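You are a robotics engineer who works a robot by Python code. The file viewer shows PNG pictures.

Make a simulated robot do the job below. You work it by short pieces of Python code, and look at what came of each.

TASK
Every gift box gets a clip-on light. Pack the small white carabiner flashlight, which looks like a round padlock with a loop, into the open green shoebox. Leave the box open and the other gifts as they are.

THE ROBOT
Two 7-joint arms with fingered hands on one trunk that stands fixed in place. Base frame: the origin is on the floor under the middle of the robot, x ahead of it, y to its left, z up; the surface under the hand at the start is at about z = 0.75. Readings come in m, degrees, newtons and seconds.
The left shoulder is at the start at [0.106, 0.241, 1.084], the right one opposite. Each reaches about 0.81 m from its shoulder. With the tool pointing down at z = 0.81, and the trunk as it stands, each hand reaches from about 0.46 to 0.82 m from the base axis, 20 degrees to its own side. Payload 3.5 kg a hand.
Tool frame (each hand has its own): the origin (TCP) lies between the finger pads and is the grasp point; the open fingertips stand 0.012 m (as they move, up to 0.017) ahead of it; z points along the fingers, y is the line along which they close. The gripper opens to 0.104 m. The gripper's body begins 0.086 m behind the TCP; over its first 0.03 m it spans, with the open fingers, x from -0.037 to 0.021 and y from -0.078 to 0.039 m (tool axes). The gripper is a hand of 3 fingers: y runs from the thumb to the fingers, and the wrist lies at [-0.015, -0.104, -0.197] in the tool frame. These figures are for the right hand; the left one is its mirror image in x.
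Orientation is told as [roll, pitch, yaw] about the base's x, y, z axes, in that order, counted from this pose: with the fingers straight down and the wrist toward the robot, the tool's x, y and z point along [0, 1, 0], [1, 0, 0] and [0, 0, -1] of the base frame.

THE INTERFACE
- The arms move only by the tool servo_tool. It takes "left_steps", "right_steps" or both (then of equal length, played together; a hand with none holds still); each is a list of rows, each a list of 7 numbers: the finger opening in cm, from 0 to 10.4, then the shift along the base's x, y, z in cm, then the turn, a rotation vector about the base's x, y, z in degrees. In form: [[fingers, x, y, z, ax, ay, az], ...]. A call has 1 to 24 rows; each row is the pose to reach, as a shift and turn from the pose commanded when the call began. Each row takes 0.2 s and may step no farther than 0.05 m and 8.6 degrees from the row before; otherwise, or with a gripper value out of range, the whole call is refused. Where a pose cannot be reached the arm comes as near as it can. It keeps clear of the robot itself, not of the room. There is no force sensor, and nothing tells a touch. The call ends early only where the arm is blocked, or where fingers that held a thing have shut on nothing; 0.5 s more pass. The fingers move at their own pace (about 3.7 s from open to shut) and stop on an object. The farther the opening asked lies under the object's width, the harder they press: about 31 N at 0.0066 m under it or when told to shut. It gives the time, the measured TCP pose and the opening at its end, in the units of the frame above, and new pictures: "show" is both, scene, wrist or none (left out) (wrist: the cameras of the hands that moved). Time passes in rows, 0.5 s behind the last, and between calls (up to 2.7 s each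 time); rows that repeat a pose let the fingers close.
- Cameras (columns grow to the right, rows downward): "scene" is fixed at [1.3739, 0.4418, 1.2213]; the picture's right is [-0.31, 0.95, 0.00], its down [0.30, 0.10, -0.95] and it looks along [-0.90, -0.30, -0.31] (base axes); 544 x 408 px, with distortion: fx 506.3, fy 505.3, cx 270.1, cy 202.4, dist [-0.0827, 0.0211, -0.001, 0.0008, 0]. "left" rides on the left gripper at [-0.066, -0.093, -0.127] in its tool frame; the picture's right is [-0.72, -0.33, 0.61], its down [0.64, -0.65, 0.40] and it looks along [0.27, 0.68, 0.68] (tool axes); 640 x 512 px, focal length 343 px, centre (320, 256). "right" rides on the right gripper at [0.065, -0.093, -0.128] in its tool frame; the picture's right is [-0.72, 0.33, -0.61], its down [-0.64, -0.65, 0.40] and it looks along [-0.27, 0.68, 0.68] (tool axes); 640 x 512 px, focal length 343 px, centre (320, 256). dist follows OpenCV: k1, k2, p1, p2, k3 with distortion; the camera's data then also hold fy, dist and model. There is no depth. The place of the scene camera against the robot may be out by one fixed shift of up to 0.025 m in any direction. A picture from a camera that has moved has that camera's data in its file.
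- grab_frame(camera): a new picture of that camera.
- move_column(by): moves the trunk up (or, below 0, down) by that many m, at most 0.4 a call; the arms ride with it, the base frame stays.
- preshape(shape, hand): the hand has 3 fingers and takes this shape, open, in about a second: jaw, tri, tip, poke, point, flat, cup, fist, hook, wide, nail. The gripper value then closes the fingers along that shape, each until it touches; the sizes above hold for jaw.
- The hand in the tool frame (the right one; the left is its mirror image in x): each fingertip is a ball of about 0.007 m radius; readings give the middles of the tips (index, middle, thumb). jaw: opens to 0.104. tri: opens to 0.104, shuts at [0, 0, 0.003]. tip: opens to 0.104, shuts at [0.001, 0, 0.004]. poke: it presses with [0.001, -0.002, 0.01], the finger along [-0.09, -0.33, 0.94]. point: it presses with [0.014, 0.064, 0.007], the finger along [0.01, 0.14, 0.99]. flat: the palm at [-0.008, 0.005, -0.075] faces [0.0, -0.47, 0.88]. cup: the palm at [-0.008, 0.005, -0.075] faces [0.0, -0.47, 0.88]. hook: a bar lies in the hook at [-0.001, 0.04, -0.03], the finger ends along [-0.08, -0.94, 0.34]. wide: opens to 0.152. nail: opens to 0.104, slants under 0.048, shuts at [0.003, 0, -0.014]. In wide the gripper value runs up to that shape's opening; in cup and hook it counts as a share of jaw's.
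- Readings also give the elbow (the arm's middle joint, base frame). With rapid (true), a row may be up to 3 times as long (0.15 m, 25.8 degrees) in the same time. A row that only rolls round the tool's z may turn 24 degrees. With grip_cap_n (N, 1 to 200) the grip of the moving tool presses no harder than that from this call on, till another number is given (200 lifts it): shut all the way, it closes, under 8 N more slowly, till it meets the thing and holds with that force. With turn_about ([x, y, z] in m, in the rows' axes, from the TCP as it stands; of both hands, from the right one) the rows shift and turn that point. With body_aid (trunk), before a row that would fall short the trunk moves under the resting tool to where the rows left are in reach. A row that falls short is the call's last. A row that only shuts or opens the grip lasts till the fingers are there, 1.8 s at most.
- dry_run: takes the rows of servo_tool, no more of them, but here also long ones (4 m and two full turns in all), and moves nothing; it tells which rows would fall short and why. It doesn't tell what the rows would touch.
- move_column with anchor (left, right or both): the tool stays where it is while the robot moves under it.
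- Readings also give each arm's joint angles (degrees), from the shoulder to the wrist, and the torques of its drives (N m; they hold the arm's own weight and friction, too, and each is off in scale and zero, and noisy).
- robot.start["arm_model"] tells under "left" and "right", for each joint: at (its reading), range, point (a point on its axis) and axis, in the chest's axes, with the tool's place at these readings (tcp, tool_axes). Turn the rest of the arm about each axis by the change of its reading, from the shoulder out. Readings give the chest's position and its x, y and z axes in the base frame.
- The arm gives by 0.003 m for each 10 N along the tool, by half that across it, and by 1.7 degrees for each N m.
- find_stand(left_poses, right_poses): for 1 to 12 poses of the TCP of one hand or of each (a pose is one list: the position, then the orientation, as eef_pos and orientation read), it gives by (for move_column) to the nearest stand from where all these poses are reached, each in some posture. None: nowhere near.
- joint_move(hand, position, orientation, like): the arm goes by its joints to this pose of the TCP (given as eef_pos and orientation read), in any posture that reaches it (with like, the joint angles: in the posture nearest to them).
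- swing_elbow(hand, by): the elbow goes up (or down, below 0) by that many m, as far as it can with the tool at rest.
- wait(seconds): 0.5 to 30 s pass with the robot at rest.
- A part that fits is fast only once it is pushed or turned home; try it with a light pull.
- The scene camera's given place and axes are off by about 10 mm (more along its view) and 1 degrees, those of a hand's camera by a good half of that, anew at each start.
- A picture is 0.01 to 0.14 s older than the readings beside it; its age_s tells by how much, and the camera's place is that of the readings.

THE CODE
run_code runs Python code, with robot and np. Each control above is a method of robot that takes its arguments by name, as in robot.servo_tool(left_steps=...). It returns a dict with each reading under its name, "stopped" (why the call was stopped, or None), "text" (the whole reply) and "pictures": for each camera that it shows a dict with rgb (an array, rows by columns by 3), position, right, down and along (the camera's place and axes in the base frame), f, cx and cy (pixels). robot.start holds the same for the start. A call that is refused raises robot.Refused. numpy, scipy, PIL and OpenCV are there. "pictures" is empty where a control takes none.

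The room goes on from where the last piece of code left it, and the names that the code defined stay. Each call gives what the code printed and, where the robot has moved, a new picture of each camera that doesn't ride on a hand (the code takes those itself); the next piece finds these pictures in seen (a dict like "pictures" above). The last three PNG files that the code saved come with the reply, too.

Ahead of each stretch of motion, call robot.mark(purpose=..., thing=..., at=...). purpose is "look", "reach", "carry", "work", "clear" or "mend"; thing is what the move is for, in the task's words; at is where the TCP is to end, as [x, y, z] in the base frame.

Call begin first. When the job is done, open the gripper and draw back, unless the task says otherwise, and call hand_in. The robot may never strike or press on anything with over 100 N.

Request:
begin()

```text
The code runs in /workdir/runs/start0.
time: 0.0
left_eef_pos: [0.4514, 0.2634, 1.0832]
left_orientation: [0.1, 0.1, 0.0]
left_width: 0.1042
left_shape: jaw
left_fingertips: [[-0.0057, 0.0586, 0.0034], [0.0109, 0.0587, 0.0045], [-0.0003, -0.0586, 0.0015]]
left_joint angles: [100.6, 55.9, -38.7, 126.3, 81.3, -115.2, 58.7]
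left_joint torques: [11.77, 0.34, 5.47, -1.55, -0.48, 0.22, 0.01]
left_elbow: [0.2917, 0.48, 1.095]
right_eef_pos: [0.5504, -0.139, 1.0901]
right_orientation: [0.0, 0.0, 0.0]
right_width: 0.1035
right_shape: jaw
right_fingertips: [[0.0058, 0.0574, 0.0032], [-0.0115, 0.059, 0.0036], [0.0001, -0.0585, 0.0019]]
right_joint angles: [105.0, 27.4, -50.1, 103.3, 61.4, -115.2, 58.1]
right_joint torques: [12.6, -0.6, 5.21, -0.7, -0.23, 0.42, -0.02]
right_elbow: [0.3829, -0.3593, 1.1081]
trunk travel left (down, up): [-0.183, 0.571]
chest position: [0.0852, -0.0002, 1.089]
chest axes: [[0.9708, -0.0002, -0.2398], [0.0002, 1.0, 0.0], [0.2398, 0.0, 0.9708]]
at 0 s; pictures: scene
```

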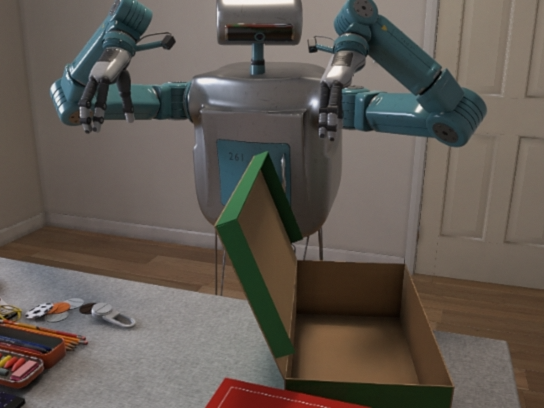

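```python
from PIL import Image
import cv2
print(robot.start.keys())
P={}
for c in ['scene','left','right']:
    r=robot.grab_frame(camera=c)
    p=r['pictures'][c]
    P[c]=p
    print(c,{k:v for k,v in p.items() if k!='rgb'})
    im=Image.fromarray(p['rgb'])
    if c=='scene': im=im.resize((1632,1224),Image.LANCZOS)
    else: im=im.resize((1280,1024),Image.LANCZOS)
    im.save(c+'.png')
print(robot.start['arm_model'])
```

```text
dict_keys(['stopped', 'text', 'time', 'left_eef_pos', 'left_orientation', 'left_width', 'left_shape', 'left_fingertips', 'left_joint angles', 'left_joint torques', 'left_elbow', 'right_eef_pos', 'right_orientation', 'right_width', 'right_shape', 'right_fingertips', 'right_joint angles', 'right_joint torques', 'right_elbow', 'trunk travel left (down, up)', 'chest position', 'chest axes', 'pictures', 'arm_model'])
scene {'position': array([1.3739, 0.4418, 1.2213]), 'right': array([-0.3132,  0.9497,  0.    ]), 'down': array([ 0.2988,  0.0985, -0.9492]), 'along': array([-0.9014, -0.2973, -0.3147]), 'f': 506.3, 'cx': 270.1, 'cy': 202.4, 'fy': 505.3, 'dist': array([-0.0827,  0.0211, -0.001 ,  0.0008,  0.    ]), 'model': 'radial', 'age_s': 0.093}
left {'position': array([0.3583, 0.1972, 1.2115]), 'right': array([-0.3279, -0.7196, -0.6121]), 'down': array([-0.6526,  0.641 , -0.4041]), 'along': array([ 0.6831,  0.267 , -0.6797]), 'f': 343.3, 'cx': 320.0, 'cy': 256.0, 'age_s': 0.105}
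right {'position': array([ 0.4569, -0.0741,  1.2181]), 'right': array([ 0.326 , -0.7191,  0.6137]), 'down': array([-0.6529, -0.6407, -0.4039]), 'along': array([ 0.6836, -0.269 , -0.6785]), 'f': 343.3, 'cx': 320.0, 'cy': 256.0, 'age_s': 0.088}
{'left': {'at': [100.62, 55.92, -38.71, 126.33, 81.33, -115.17, 58.66], 'range': [[-66.0, 170.0], [-23.0, 147.0], [-147.0, 147.0], [2.0, 144.0], [-164.0, 164.0], [-115.0, 115.0], [-172.0, 172.0]], 'point': [[0.02, 0.1735, 0.0], [0.02, 0.2405, 0.0], [0.0698, 0.3155, 0.0093], [0.1966, 0.4802, 0.0559], [0.2127, 0.4246, 0.1294], [0.2067, 0.2782, 0.2494], [0.2493, 0.2783, 0.2146]], 'axis': [[0.0, -1.0, 0.0], [-0.1842, 0.0, 0.9829], [-0.5508, -0.8282, -0.1032], [0.7505, -0.4373, -0.4955], [0.032, 0.773, -0.6336], [-0.5394, -0.5203, -0.662], [-0.7752, -0.0002, 0.6318]], 'slides': [False, False, False, False, False, False, False], 'tcp': [0.3552, 0.2632, 0.0828], 'tool_axes': [[-0.0003, 1.0, -0.0001], [0.971, 0.0003, 0.2389], [0.2389, 0.0, -0.971]]}, 'right': {'at': [105.03, 27.35, -50.09, 103.32, 61.35, -115.17, 58.12], 'range': [[-66.0, 170.0], [-23.0, 147.0], [-147.0, 147.0], [2.0, 144.0], [-164.0, 164.0], [-115.0, 115.0], [-172.0, 172.0]], 'point': [[0.02, -0.1735, 0.0], [0.02, -0.2405, 0.0], [0.0976, -0.2821, 0.0208], [0.2837, -0.3595, 0.0899], [0.3063, -0.2994, 0.1579], [0.301, -0.1538, 0.2789], [0.3436, -0.1538, 0.2442]], 'axis': [[0.0, -1.0, 0.0], [0.2593, 0.0, -0.9658], [0.8578, -0.4595, 0.2303], [-0.4836, -0.5699, 0.6644], [-0.0283, 0.7688, 0.6389], [0.5359, -0.5279, 0.6589], [0.7757, -0.0001, -0.631]], 'slides': [False, False, False, False, False, False, False], 'tcp': [0.4497, -0.1388, 0.1124], 'tool_axes': [[-0.0001, 1.0, -0.0004], [0.9708, 0.0002, 0.2398], [0.2398, -0.0004, -0.9708]]}}
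at 0 s; pictures: scene.png, left.png, right.png
```

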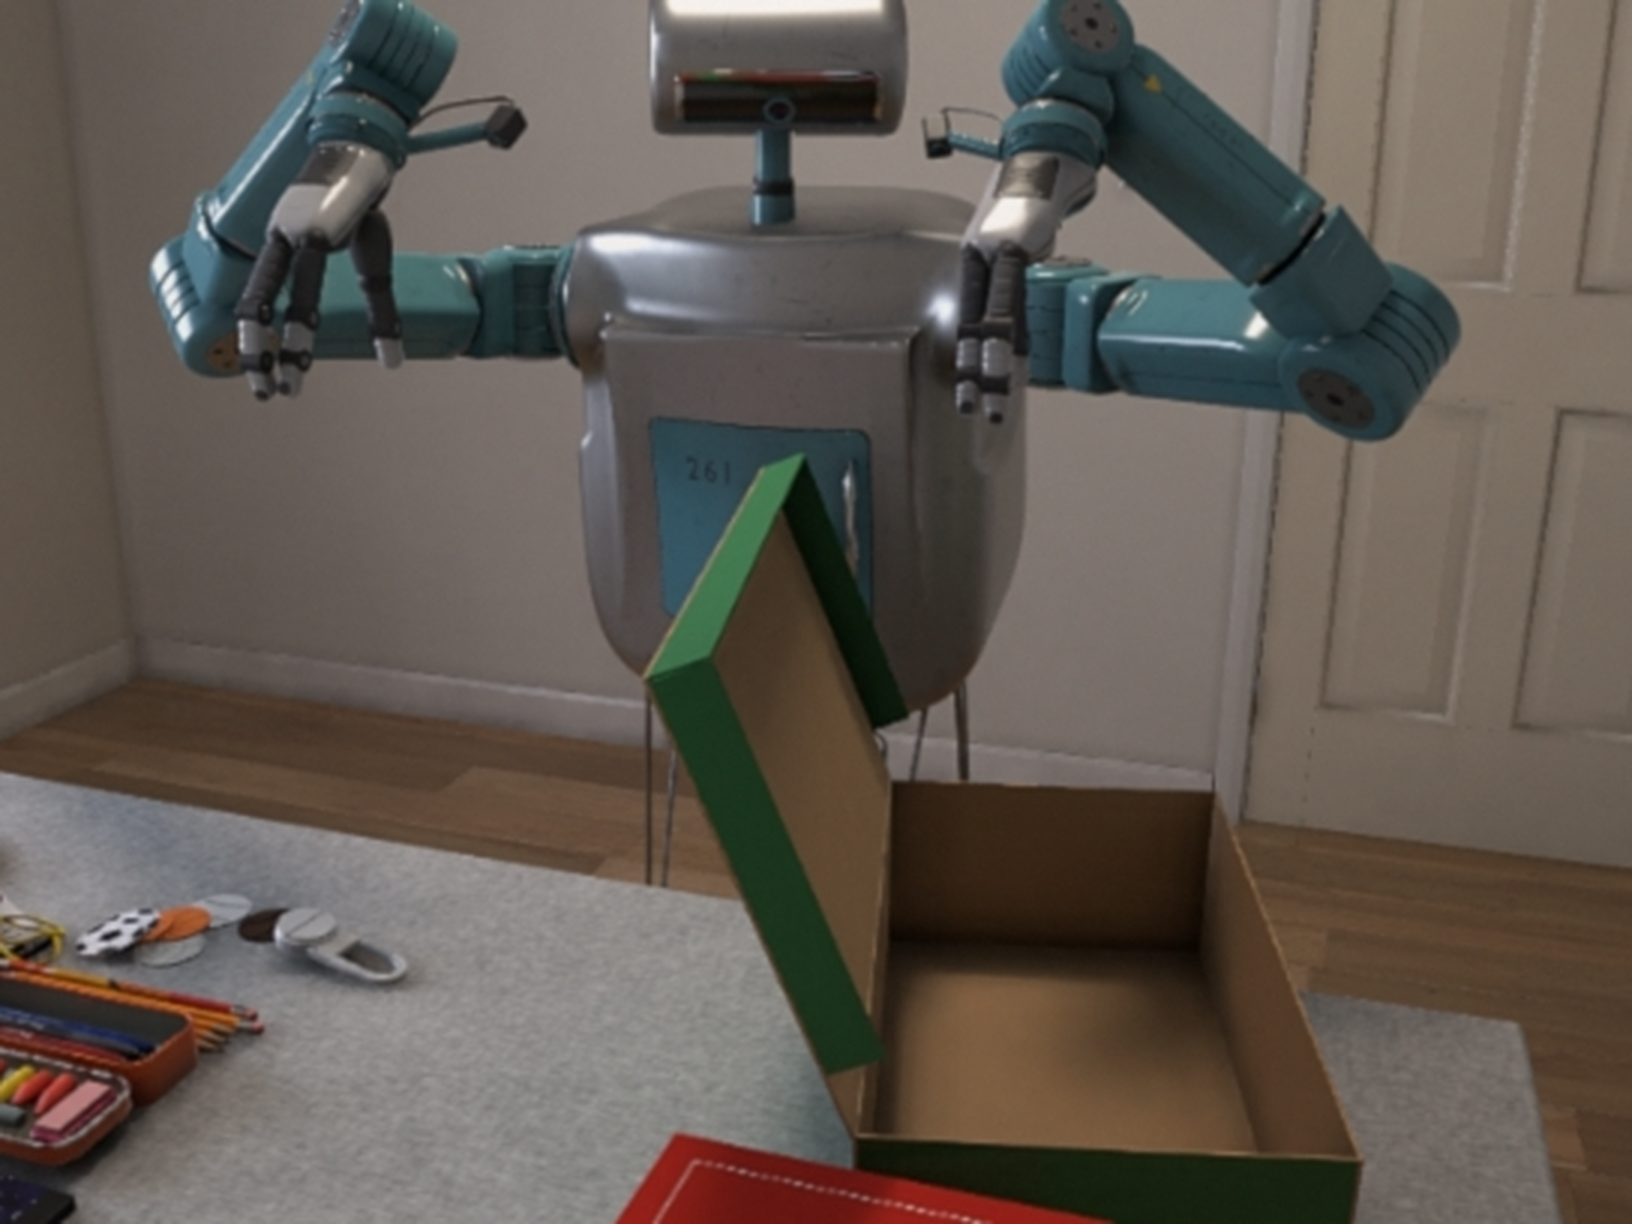

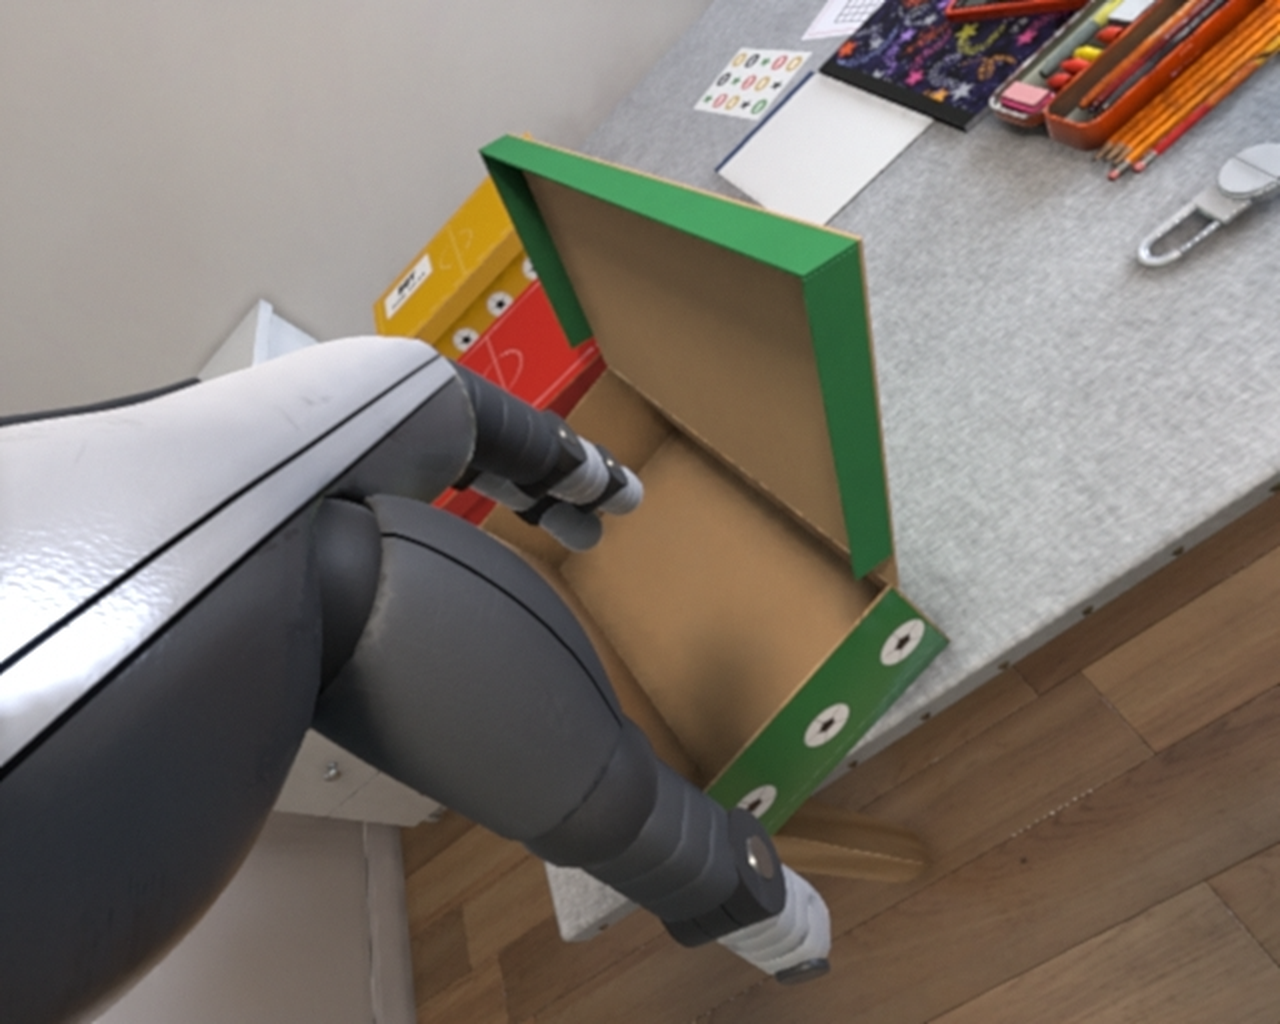

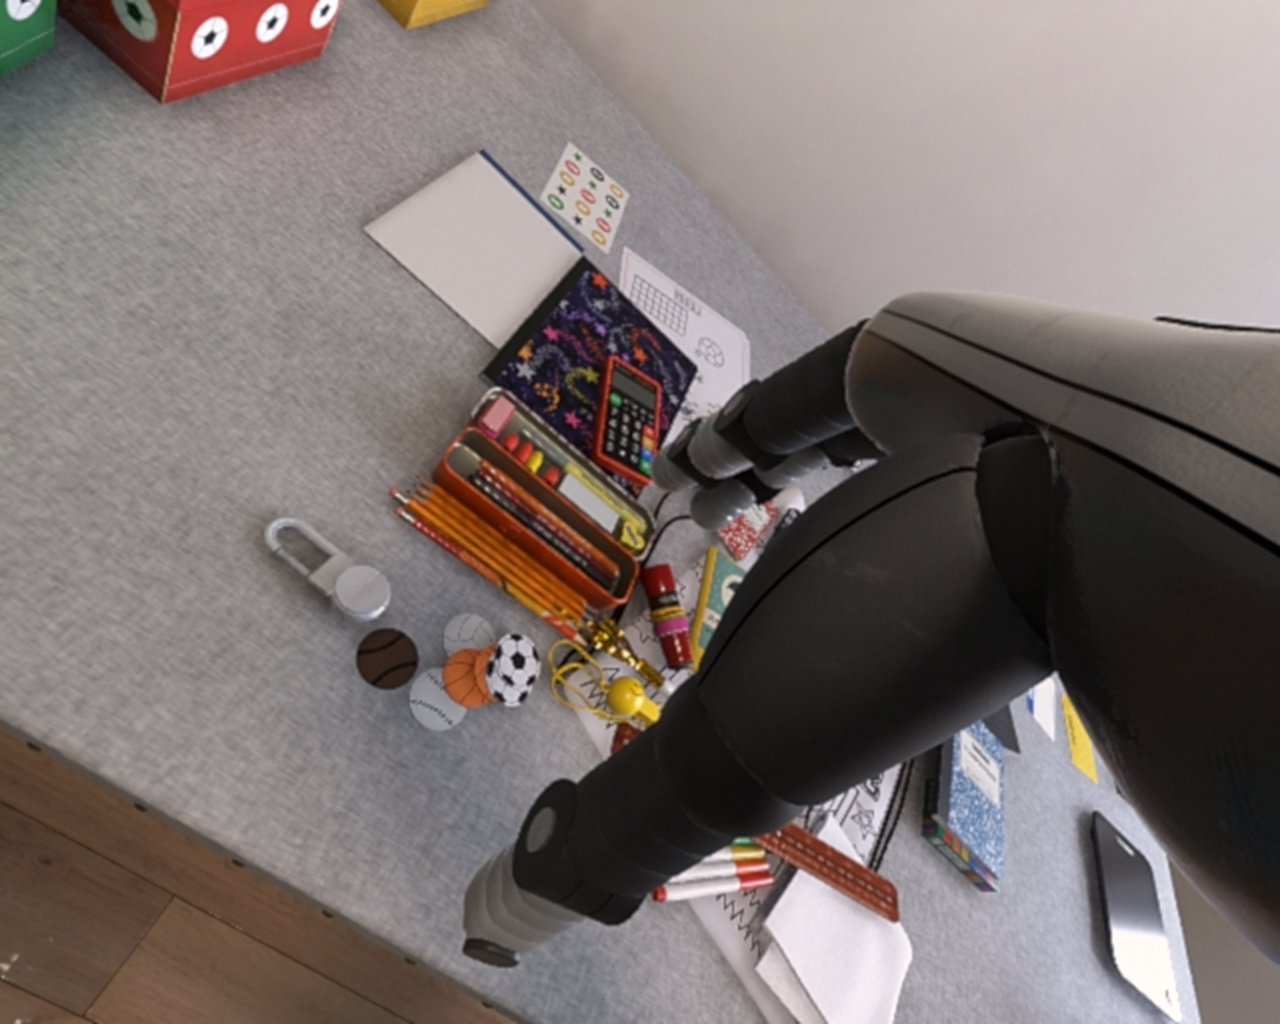

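```python
def crop(p,x0,y0,x1,y1,s,name,step=10):
    im=Image.fromarray(p['rgb']).crop((x0,y0,x1,y1)).resize(((x1-x0)*s,(y1-y0)*s),Image.BICUBIC)
    a=np.array(im)
    for x in range((x0//step+1)*step,x1,step):
        X=int((x-x0+0.5)*s); cv2.line(a,(X,0),(X,8),(255,255,0),1); cv2.putText(a,str(x),(X-12,22),0,0.4,(255,255,0),1)
    for y in range((y0//step+1)*step,y1,step):
        Y=int((y-y0+0.5)*s); cv2.line(a,(0,Y),(8,Y),(255,255,0),1); cv2.putText(a,str(y),(10,Y+4),0,0.4,(255,255,0),1)
    Image.fromarray(a).save(name)
crop(P['scene'],60,280,160,350,12,'a.png')
crop(P['left'],550,55,640,145,11,'b.png')
crop(P['right'],120,245,230,355,10,'c.png')
```

```text
at 0 s; pictures: a.png, b.png, c.png
```

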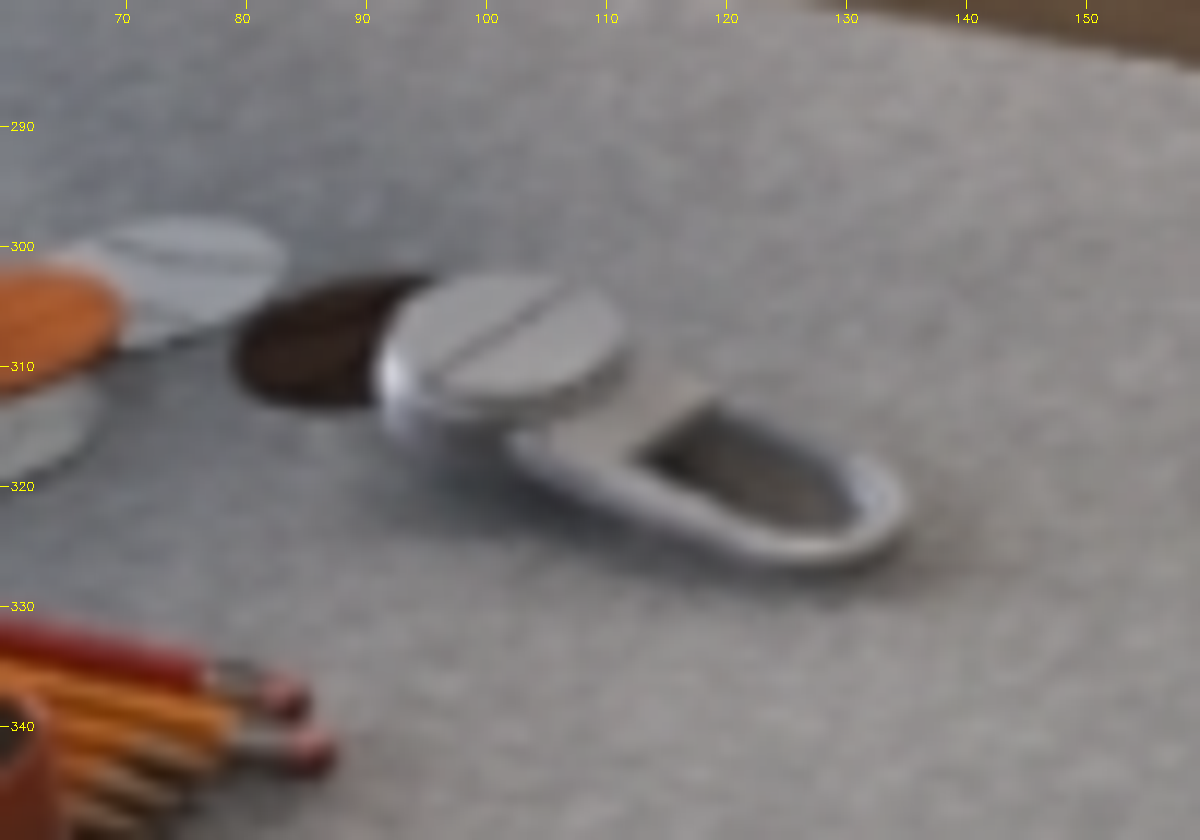

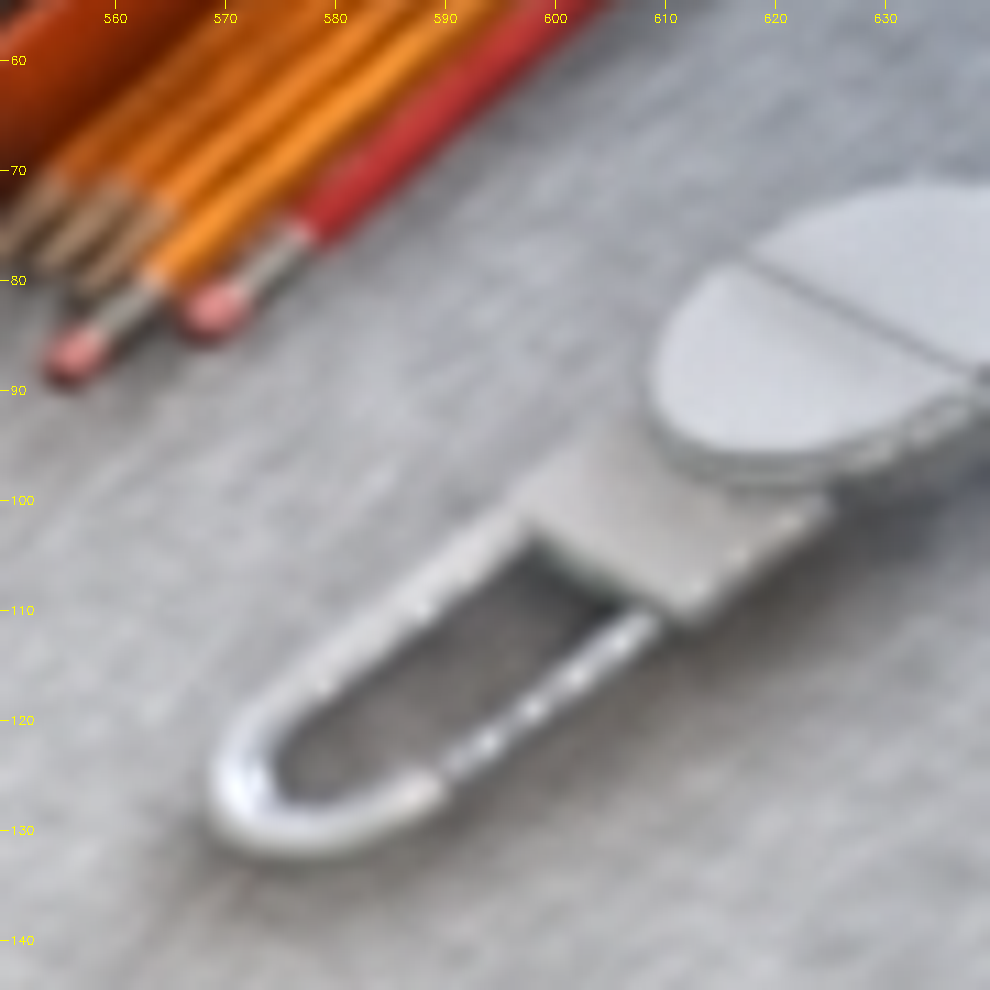

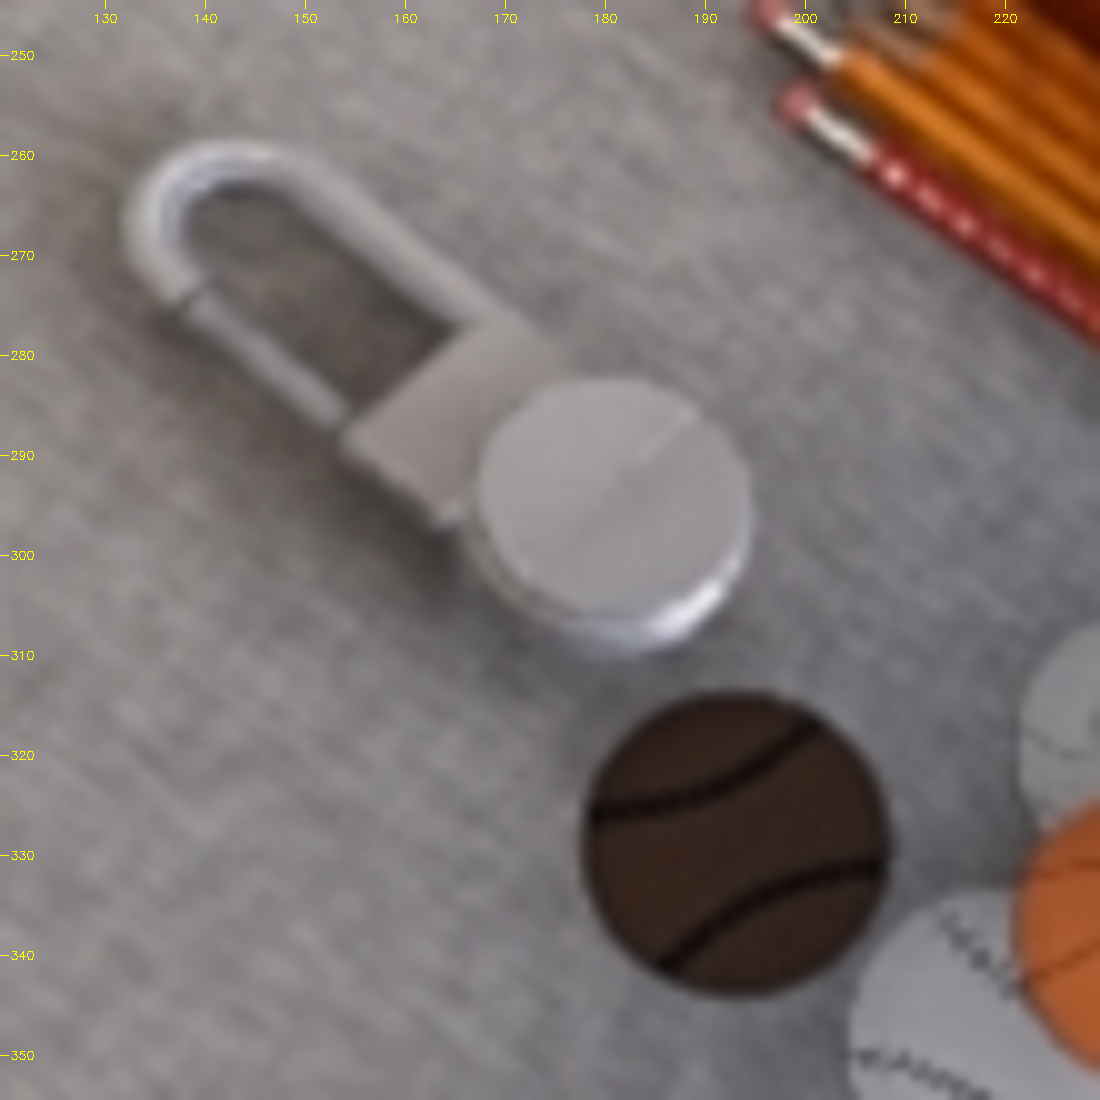

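```python
def ray(p,u,v):
    if 'dist' in p:
        K=np.array([[p['f'],0,p['cx']],[0,p['fy'],p['cy']],[0,0,1]])
        x,y=cv2.undistortPoints(np.array([[[u,v]]],float),K,np.array(p['dist'],float))[0,0]
    else:
        x,y=(u-p['cx'])/p['f'],(v-p['cy'])/p['f']
    d=x*p['right']+y*p['down']+p['along']
    return np.array(p['position']),d/np.linalg.norm(d)
def proj(p,X):
    d=np.array(X)-p['position']; c=np.array([d@p['right'],d@p['down'],d@p['along']])
    if 'dist' in p:
        K=np.array([[p['f'],0,p['cx']],[0,p['fy'],p['cy']],[0,0,1]])
        return cv2.projectPoints(c[None],np.zeros(3),np.zeros(3),K,np.array(p['dist'],float))[0][0,0]
    return np.array([p['cx']+p['f']*c[0]/c[2],p['cy']+p['f']*c[1]/c[2]])
def onz(p,u,v,z):
    o,d=ray(p,u,v); return o+d*(z-o[2])/d[2]
def tri(obs):
    A=np.zeros((3,3));b=np.zeros(3)
    for p,u,v in obs:
        o,d=ray(p,u,v); M=np.eye(3)-np.outer(d,d); A+=M;b+=M@o
    X=np.linalg.solve(A,b)
    return X,[np.round(proj(p,X)-[u,v],1) for p,u,v in obs]
np.set_printoptions(precision=4,suppress=True)
S,L,R=P['scene'],P['left'],P['right']
pts={'head':[(S,101.8,307.4),(L,627.5,83.5),(R,181,294.2)],
'loop end':[(S,132,323.5),(L,572,128),(R,136,262.5)],
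'eraser1':[(S,83.5,337.3),(L,568.5,83),(R,199,255)],
'eraser2':[(S,85.5,342),(L,556,87),(R,196.3,245.5)],
'neckcorner':[(S,119,312.5),(L,612,110.5),(R,154,289)],
}
for k,o in pts.items():
    print(k,tri(o)); print('   LR',tri(o[1:]),' SR',tri([o[0],o[2]]))
    print('   z.755',[onz(*q,0.755) for q in o])
print('brown',tri([(S,89.5,308),(R,193,329)]),onz(R,193,329,0.75))
box={'near R top':[(S,891/3,782/3),(L,890/2,586/2)],
'near L top':[(S,1214/3,792/3),(L,703/2,792/2)],
'far R top':[(S,858/3,1137/3),(L,608/2,369/2)],
'lid near top':[(S,762/3,467/3),(L,861/2,239/2)],
'lid near lip':[(S,803/3,453/3),(L,805/2,277/2)],
'lid far top':[(S,646/3,679/3),(L,506/2,135/2)],
'lid far lip':[(S,711/3,657/3),(L,480/2,151/2)],
}
for k,o in box.items(): print(k,tri(o))
```

```text
head (array([ 0.6884, -0.1101,  0.7452]), [array([ 2.4, -1.9]), array([-10.5,   5.5]), array([6.4, 6. ])])
   LR (array([ 0.6671, -0.0977,  0.7794]), [array([-4.9, -1.6]), array([-1.8,  4. ])])  SR (array([ 0.6944, -0.1035,  0.7443]), [array([3.5, 0.6]), array([4.8, 0.3])])
   z.755 [array([ 0.7101, -0.0987,  0.755 ]), array([ 0.6778, -0.1144,  0.755 ]), array([ 0.6851, -0.0975,  0.755 ])]
loop end (array([ 0.6969, -0.038 ,  0.7311]), [array([ 3.7, -2.3]), array([-7.7,  4.8]), array([9.4, 5.5])])
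   LR (array([ 0.673 , -0.0291,  0.7684]), [array([-2.8, -1.1]), array([-1.3,  2.6])])  SR (array([ 0.7013, -0.0319,  0.7296]), [array([5.4, 0.2]), array([7.5, 1. ])])
   z.755 [array([ 0.7387, -0.0165,  0.755 ]), array([ 0.6783, -0.0362,  0.755 ]), array([ 0.6834, -0.0265,  0.755 ])]
eraser1 (array([ 0.7666, -0.0938,  0.7314]), [array([ 2.7, -1.9]), array([-8.1,  4.5]), array([5.8, 5.4])])
   LR (array([ 0.7395, -0.0823,  0.7666]), [array([-3.4, -1.5]), array([-1.5,  3.1])])  SR (array([ 0.7723, -0.087 ,  0.7311]), [array([3.9, 0.7]), array([4.3, 0.4])])
   z.755 [array([ 0.8022, -0.0686,  0.755 ]), array([ 0.743 , -0.0893,  0.755 ]), array([ 0.7526, -0.0812,  0.755 ])]
eraser2 (array([ 0.7771, -0.0815,  0.7314]), [array([ 2.8, -2. ]), array([-8.1,  4.4]), array([5.9, 5.7])])
   LR (array([ 0.7485, -0.0706,  0.7675]), [array([-3.5, -1.6]), array([-1.6,  3.3])])  SR (array([ 0.7831, -0.0744,  0.7313]), [array([4.1, 0.7]), array([4.4, 0.5])])
   z.755 [array([ 0.8123, -0.0569,  0.755 ]), array([ 0.7527, -0.0779,  0.755 ]), array([ 0.7628, -0.069 ,  0.755 ])]
neckcorner (array([ 0.6777, -0.0789,  0.7343]), [array([ 3.3, -1.8]), array([-9.3,  4.5]), array([7.8, 5.9])])
   LR (array([ 0.657 , -0.068 ,  0.7686]), [array([-4.2, -1.5]), array([-1.7,  3.7])])  SR (array([ 0.683 , -0.0728,  0.7336]), [array([4.5, 0.4]), array([6.4, 0.6])])
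   z.755 [array([ 0.7149, -0.0586,  0.755 ]), array([ 0.6603, -0.0764,  0.755 ]), array([ 0.6684, -0.0663,  0.755 ])]
brown (array([ 0.6733, -0.1497,  0.7222]), [array([3.6, 0.7]), array([5. , 0.1])]) [ 0.6572 -0.1398  0.75  ]
near R top (array([0.5579, 0.2258, 0.8295]), [array([0.7, 0.1]), array([ 0.7, -0.9])])
near L top (array([0.5221, 0.4046, 0.8292]), [array([-5.5,  1.8]), array([-6.6,  5.1])])
far R top (array([0.903 , 0.3061, 0.8413]), [array([0.1, 0.1]), array([ 0. , -0.1])])
lid near top (array([0.5726, 0.1444, 1.0254]), [array([-2.2, -1.2]), array([-2.2,  5.8])])
lid near lip (array([0.5692, 0.1685, 1.034 ]), [array([-2. , -0.9]), array([-2.1,  4.9])])
lid far top (array([0.9268, 0.23  , 1.0348]), [array([-4.2, -2.2]), array([-0.6,  3.6])])
lid far lip (array([0.9214, 0.2518, 1.0433]), [array([-4.6, -2. ]), array([-0.9,  3.7])])
at 0 s; pictures: none, as the robot has not moved
```

```python
for yaw in [0,-15,-30]:
    for hand in ['left','right']:
        try:
            r=robot.find_stand(**{hand+'_poses':[[0.685,-0.098,0.76,0,0,yaw if hand=='left' else -yaw],[0.67,0.34,0.77,0,0,12 if hand=='left' else 45]]})
            print(hand,yaw,r['text'])
        except Exception as e: print(hand,yaw,e)
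for yaw in [0,-15,-30]:
    r=robot.dry_run(left_steps=[[7,10,-28,0,0,0,yaw],[7,23.4,-36.1,-20,0,0,yaw],[7,23.4,-36.1,-32.3,0,0,yaw]])
    print(yaw,r['text'])
crop(L,330,0,520,130,7,'a.png')
crop(R,170,60,350,250,6,'b.png')
crop(S,60,80,360,160,5,'c.png')
```

```text
left 0 by: -0.1
right 0 by: None
left -15 by: -0.1
right -15 by: None
left -30 by: -0.1
right -30 by: None
0 left hand would fall short: row 3 (row 3: joint 2 at its end (1 is at the shoulder); short by 0.021 m and 0.0 degrees; the last pose is in reach with the trunk moved by -0.1 m; with body_aid the robot looks for a place from which the rows are in reach)
left fingertips at the last pose, as now bent (base frame): [[0.743, -0.104, 0.758], [0.744, -0.087, 0.757], [0.626, -0.098, 0.759]]
-15 every row is in reach
left fingertips at the last pose, as now bent (base frame): [[0.74, -0.119, 0.758], [0.745, -0.102, 0.757], [0.628, -0.083, 0.759]]
-30 every row is in reach
left fingertips at the last pose, as now bent (base frame): [[0.732, -0.132, 0.758], [0.742, -0.118, 0.757], [0.634, -0.068, 0.759]]
at 0 s; pictures: scene, a.png, b.png, c.png
```

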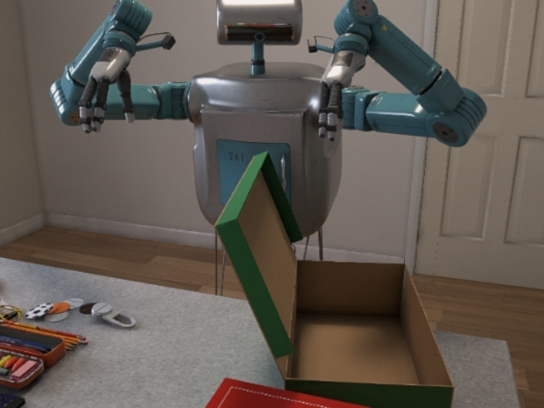

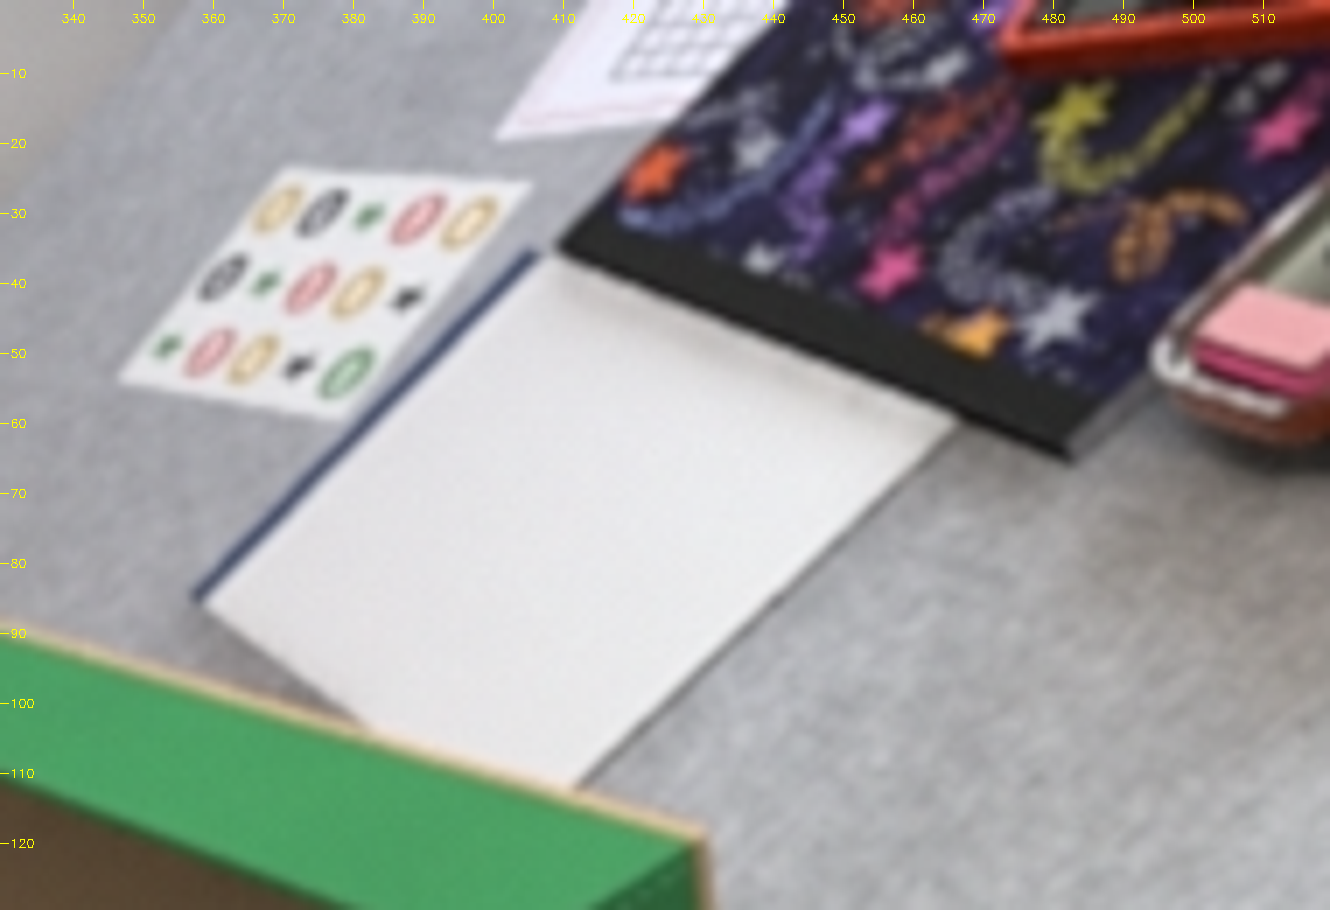

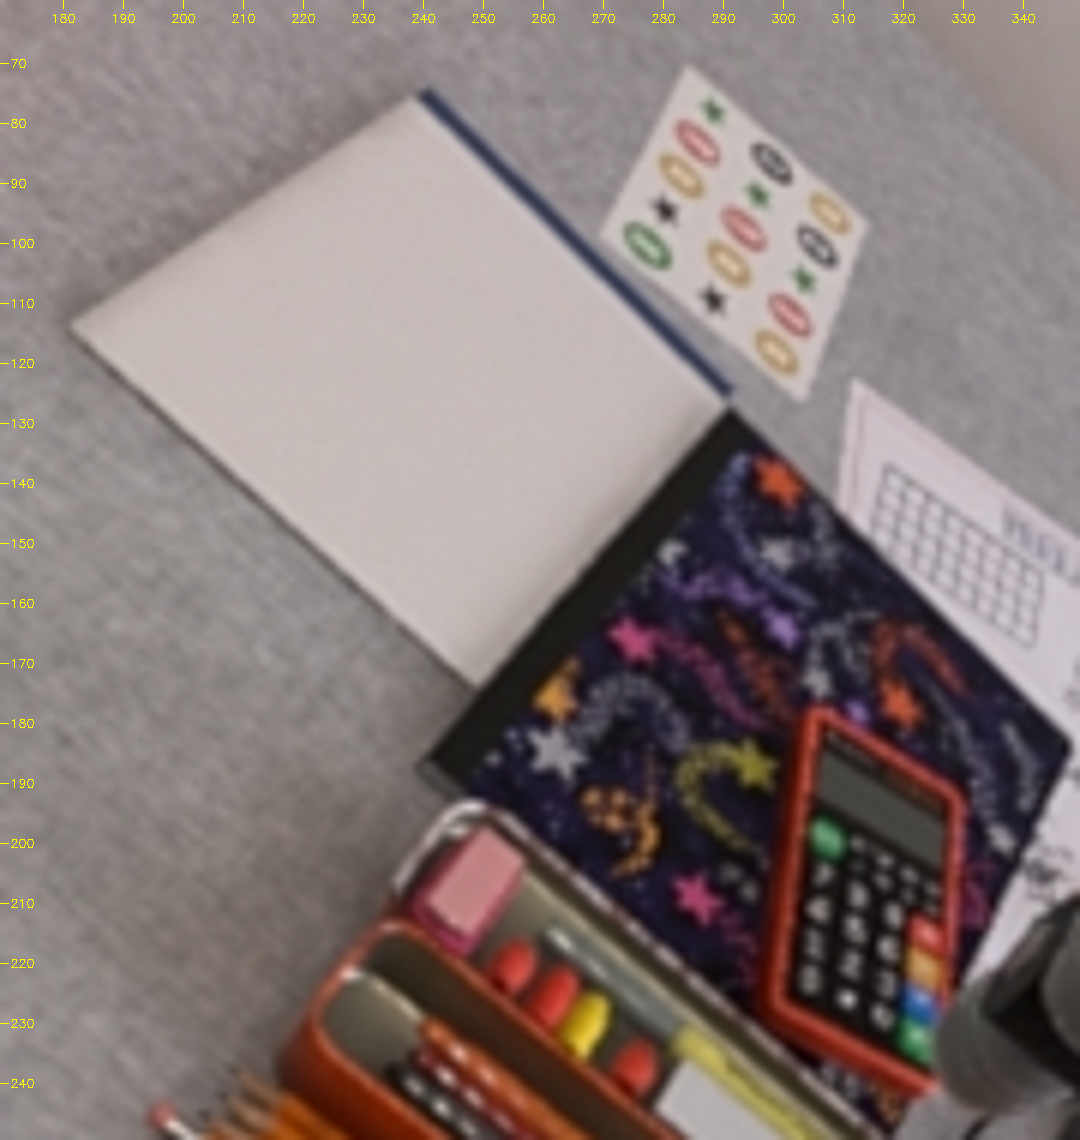

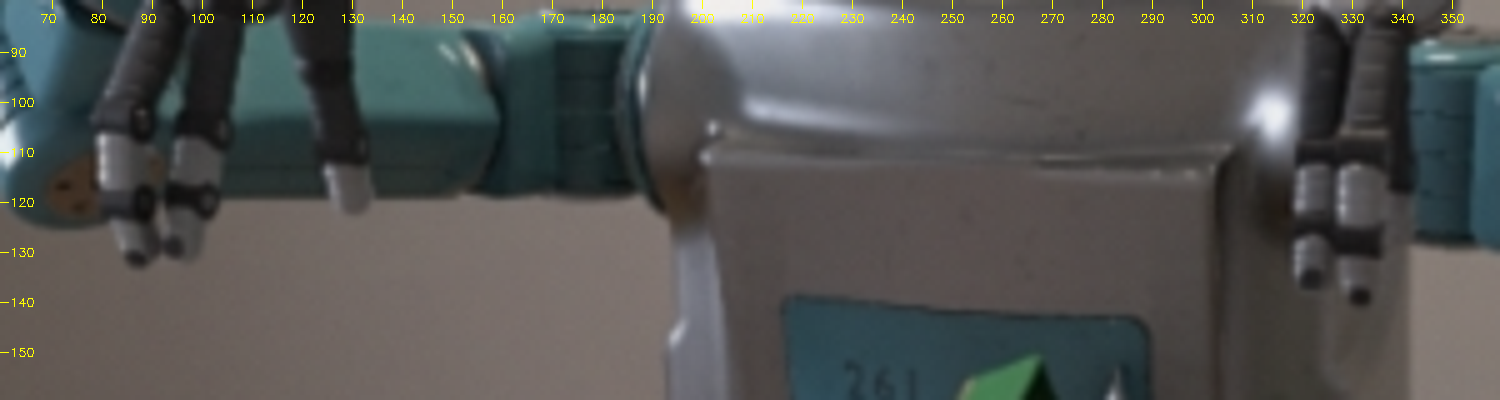

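```python
crop(S,205,140,470,408,5,'a.png')
crop(L,225,55,490,430,4,'b.png',step=20)
from scipy.spatial.transform import Rotation as Rot
R0=np.array([[0,1,0],[1,0,0],[0,0,-1.]]).T
def toolR(o): return Rot.from_euler('xyz',o,degrees=True).as_matrix()@R0
st=robot.start
for h,c in [('left',L),('right',R)]:
    for t in st[h+'_fingertips']:
        X=np.array(st[h+'_eef_pos'])+toolR(st[h+'_orientation'])@np.array(t)
        print(h,X,proj(S,X),proj(c,X))
```

```text
left [0.51   0.2577 1.0797] [325.1791 120.9597] [299.3429 244.611 ]
left [0.5101 0.2743 1.0786] [334.5572 122.0903] [281.7319 262.5026]
left [0.3928 0.2631 1.0818] [340.8316 110.8885] [374.8279 447.5153]
right [ 0.6078 -0.1332  1.0869] [100.6831 115.0443] [338.4373 243.3525]
right [ 0.6094 -0.1505  1.0865] [ 92.2396 115.0242] [358.3103 260.0657]
right [ 0.4919 -0.1389  1.0882] [133.3498 105.9189] [262.4399 444.5779]
at 0 s; pictures: a.png, b.png
```

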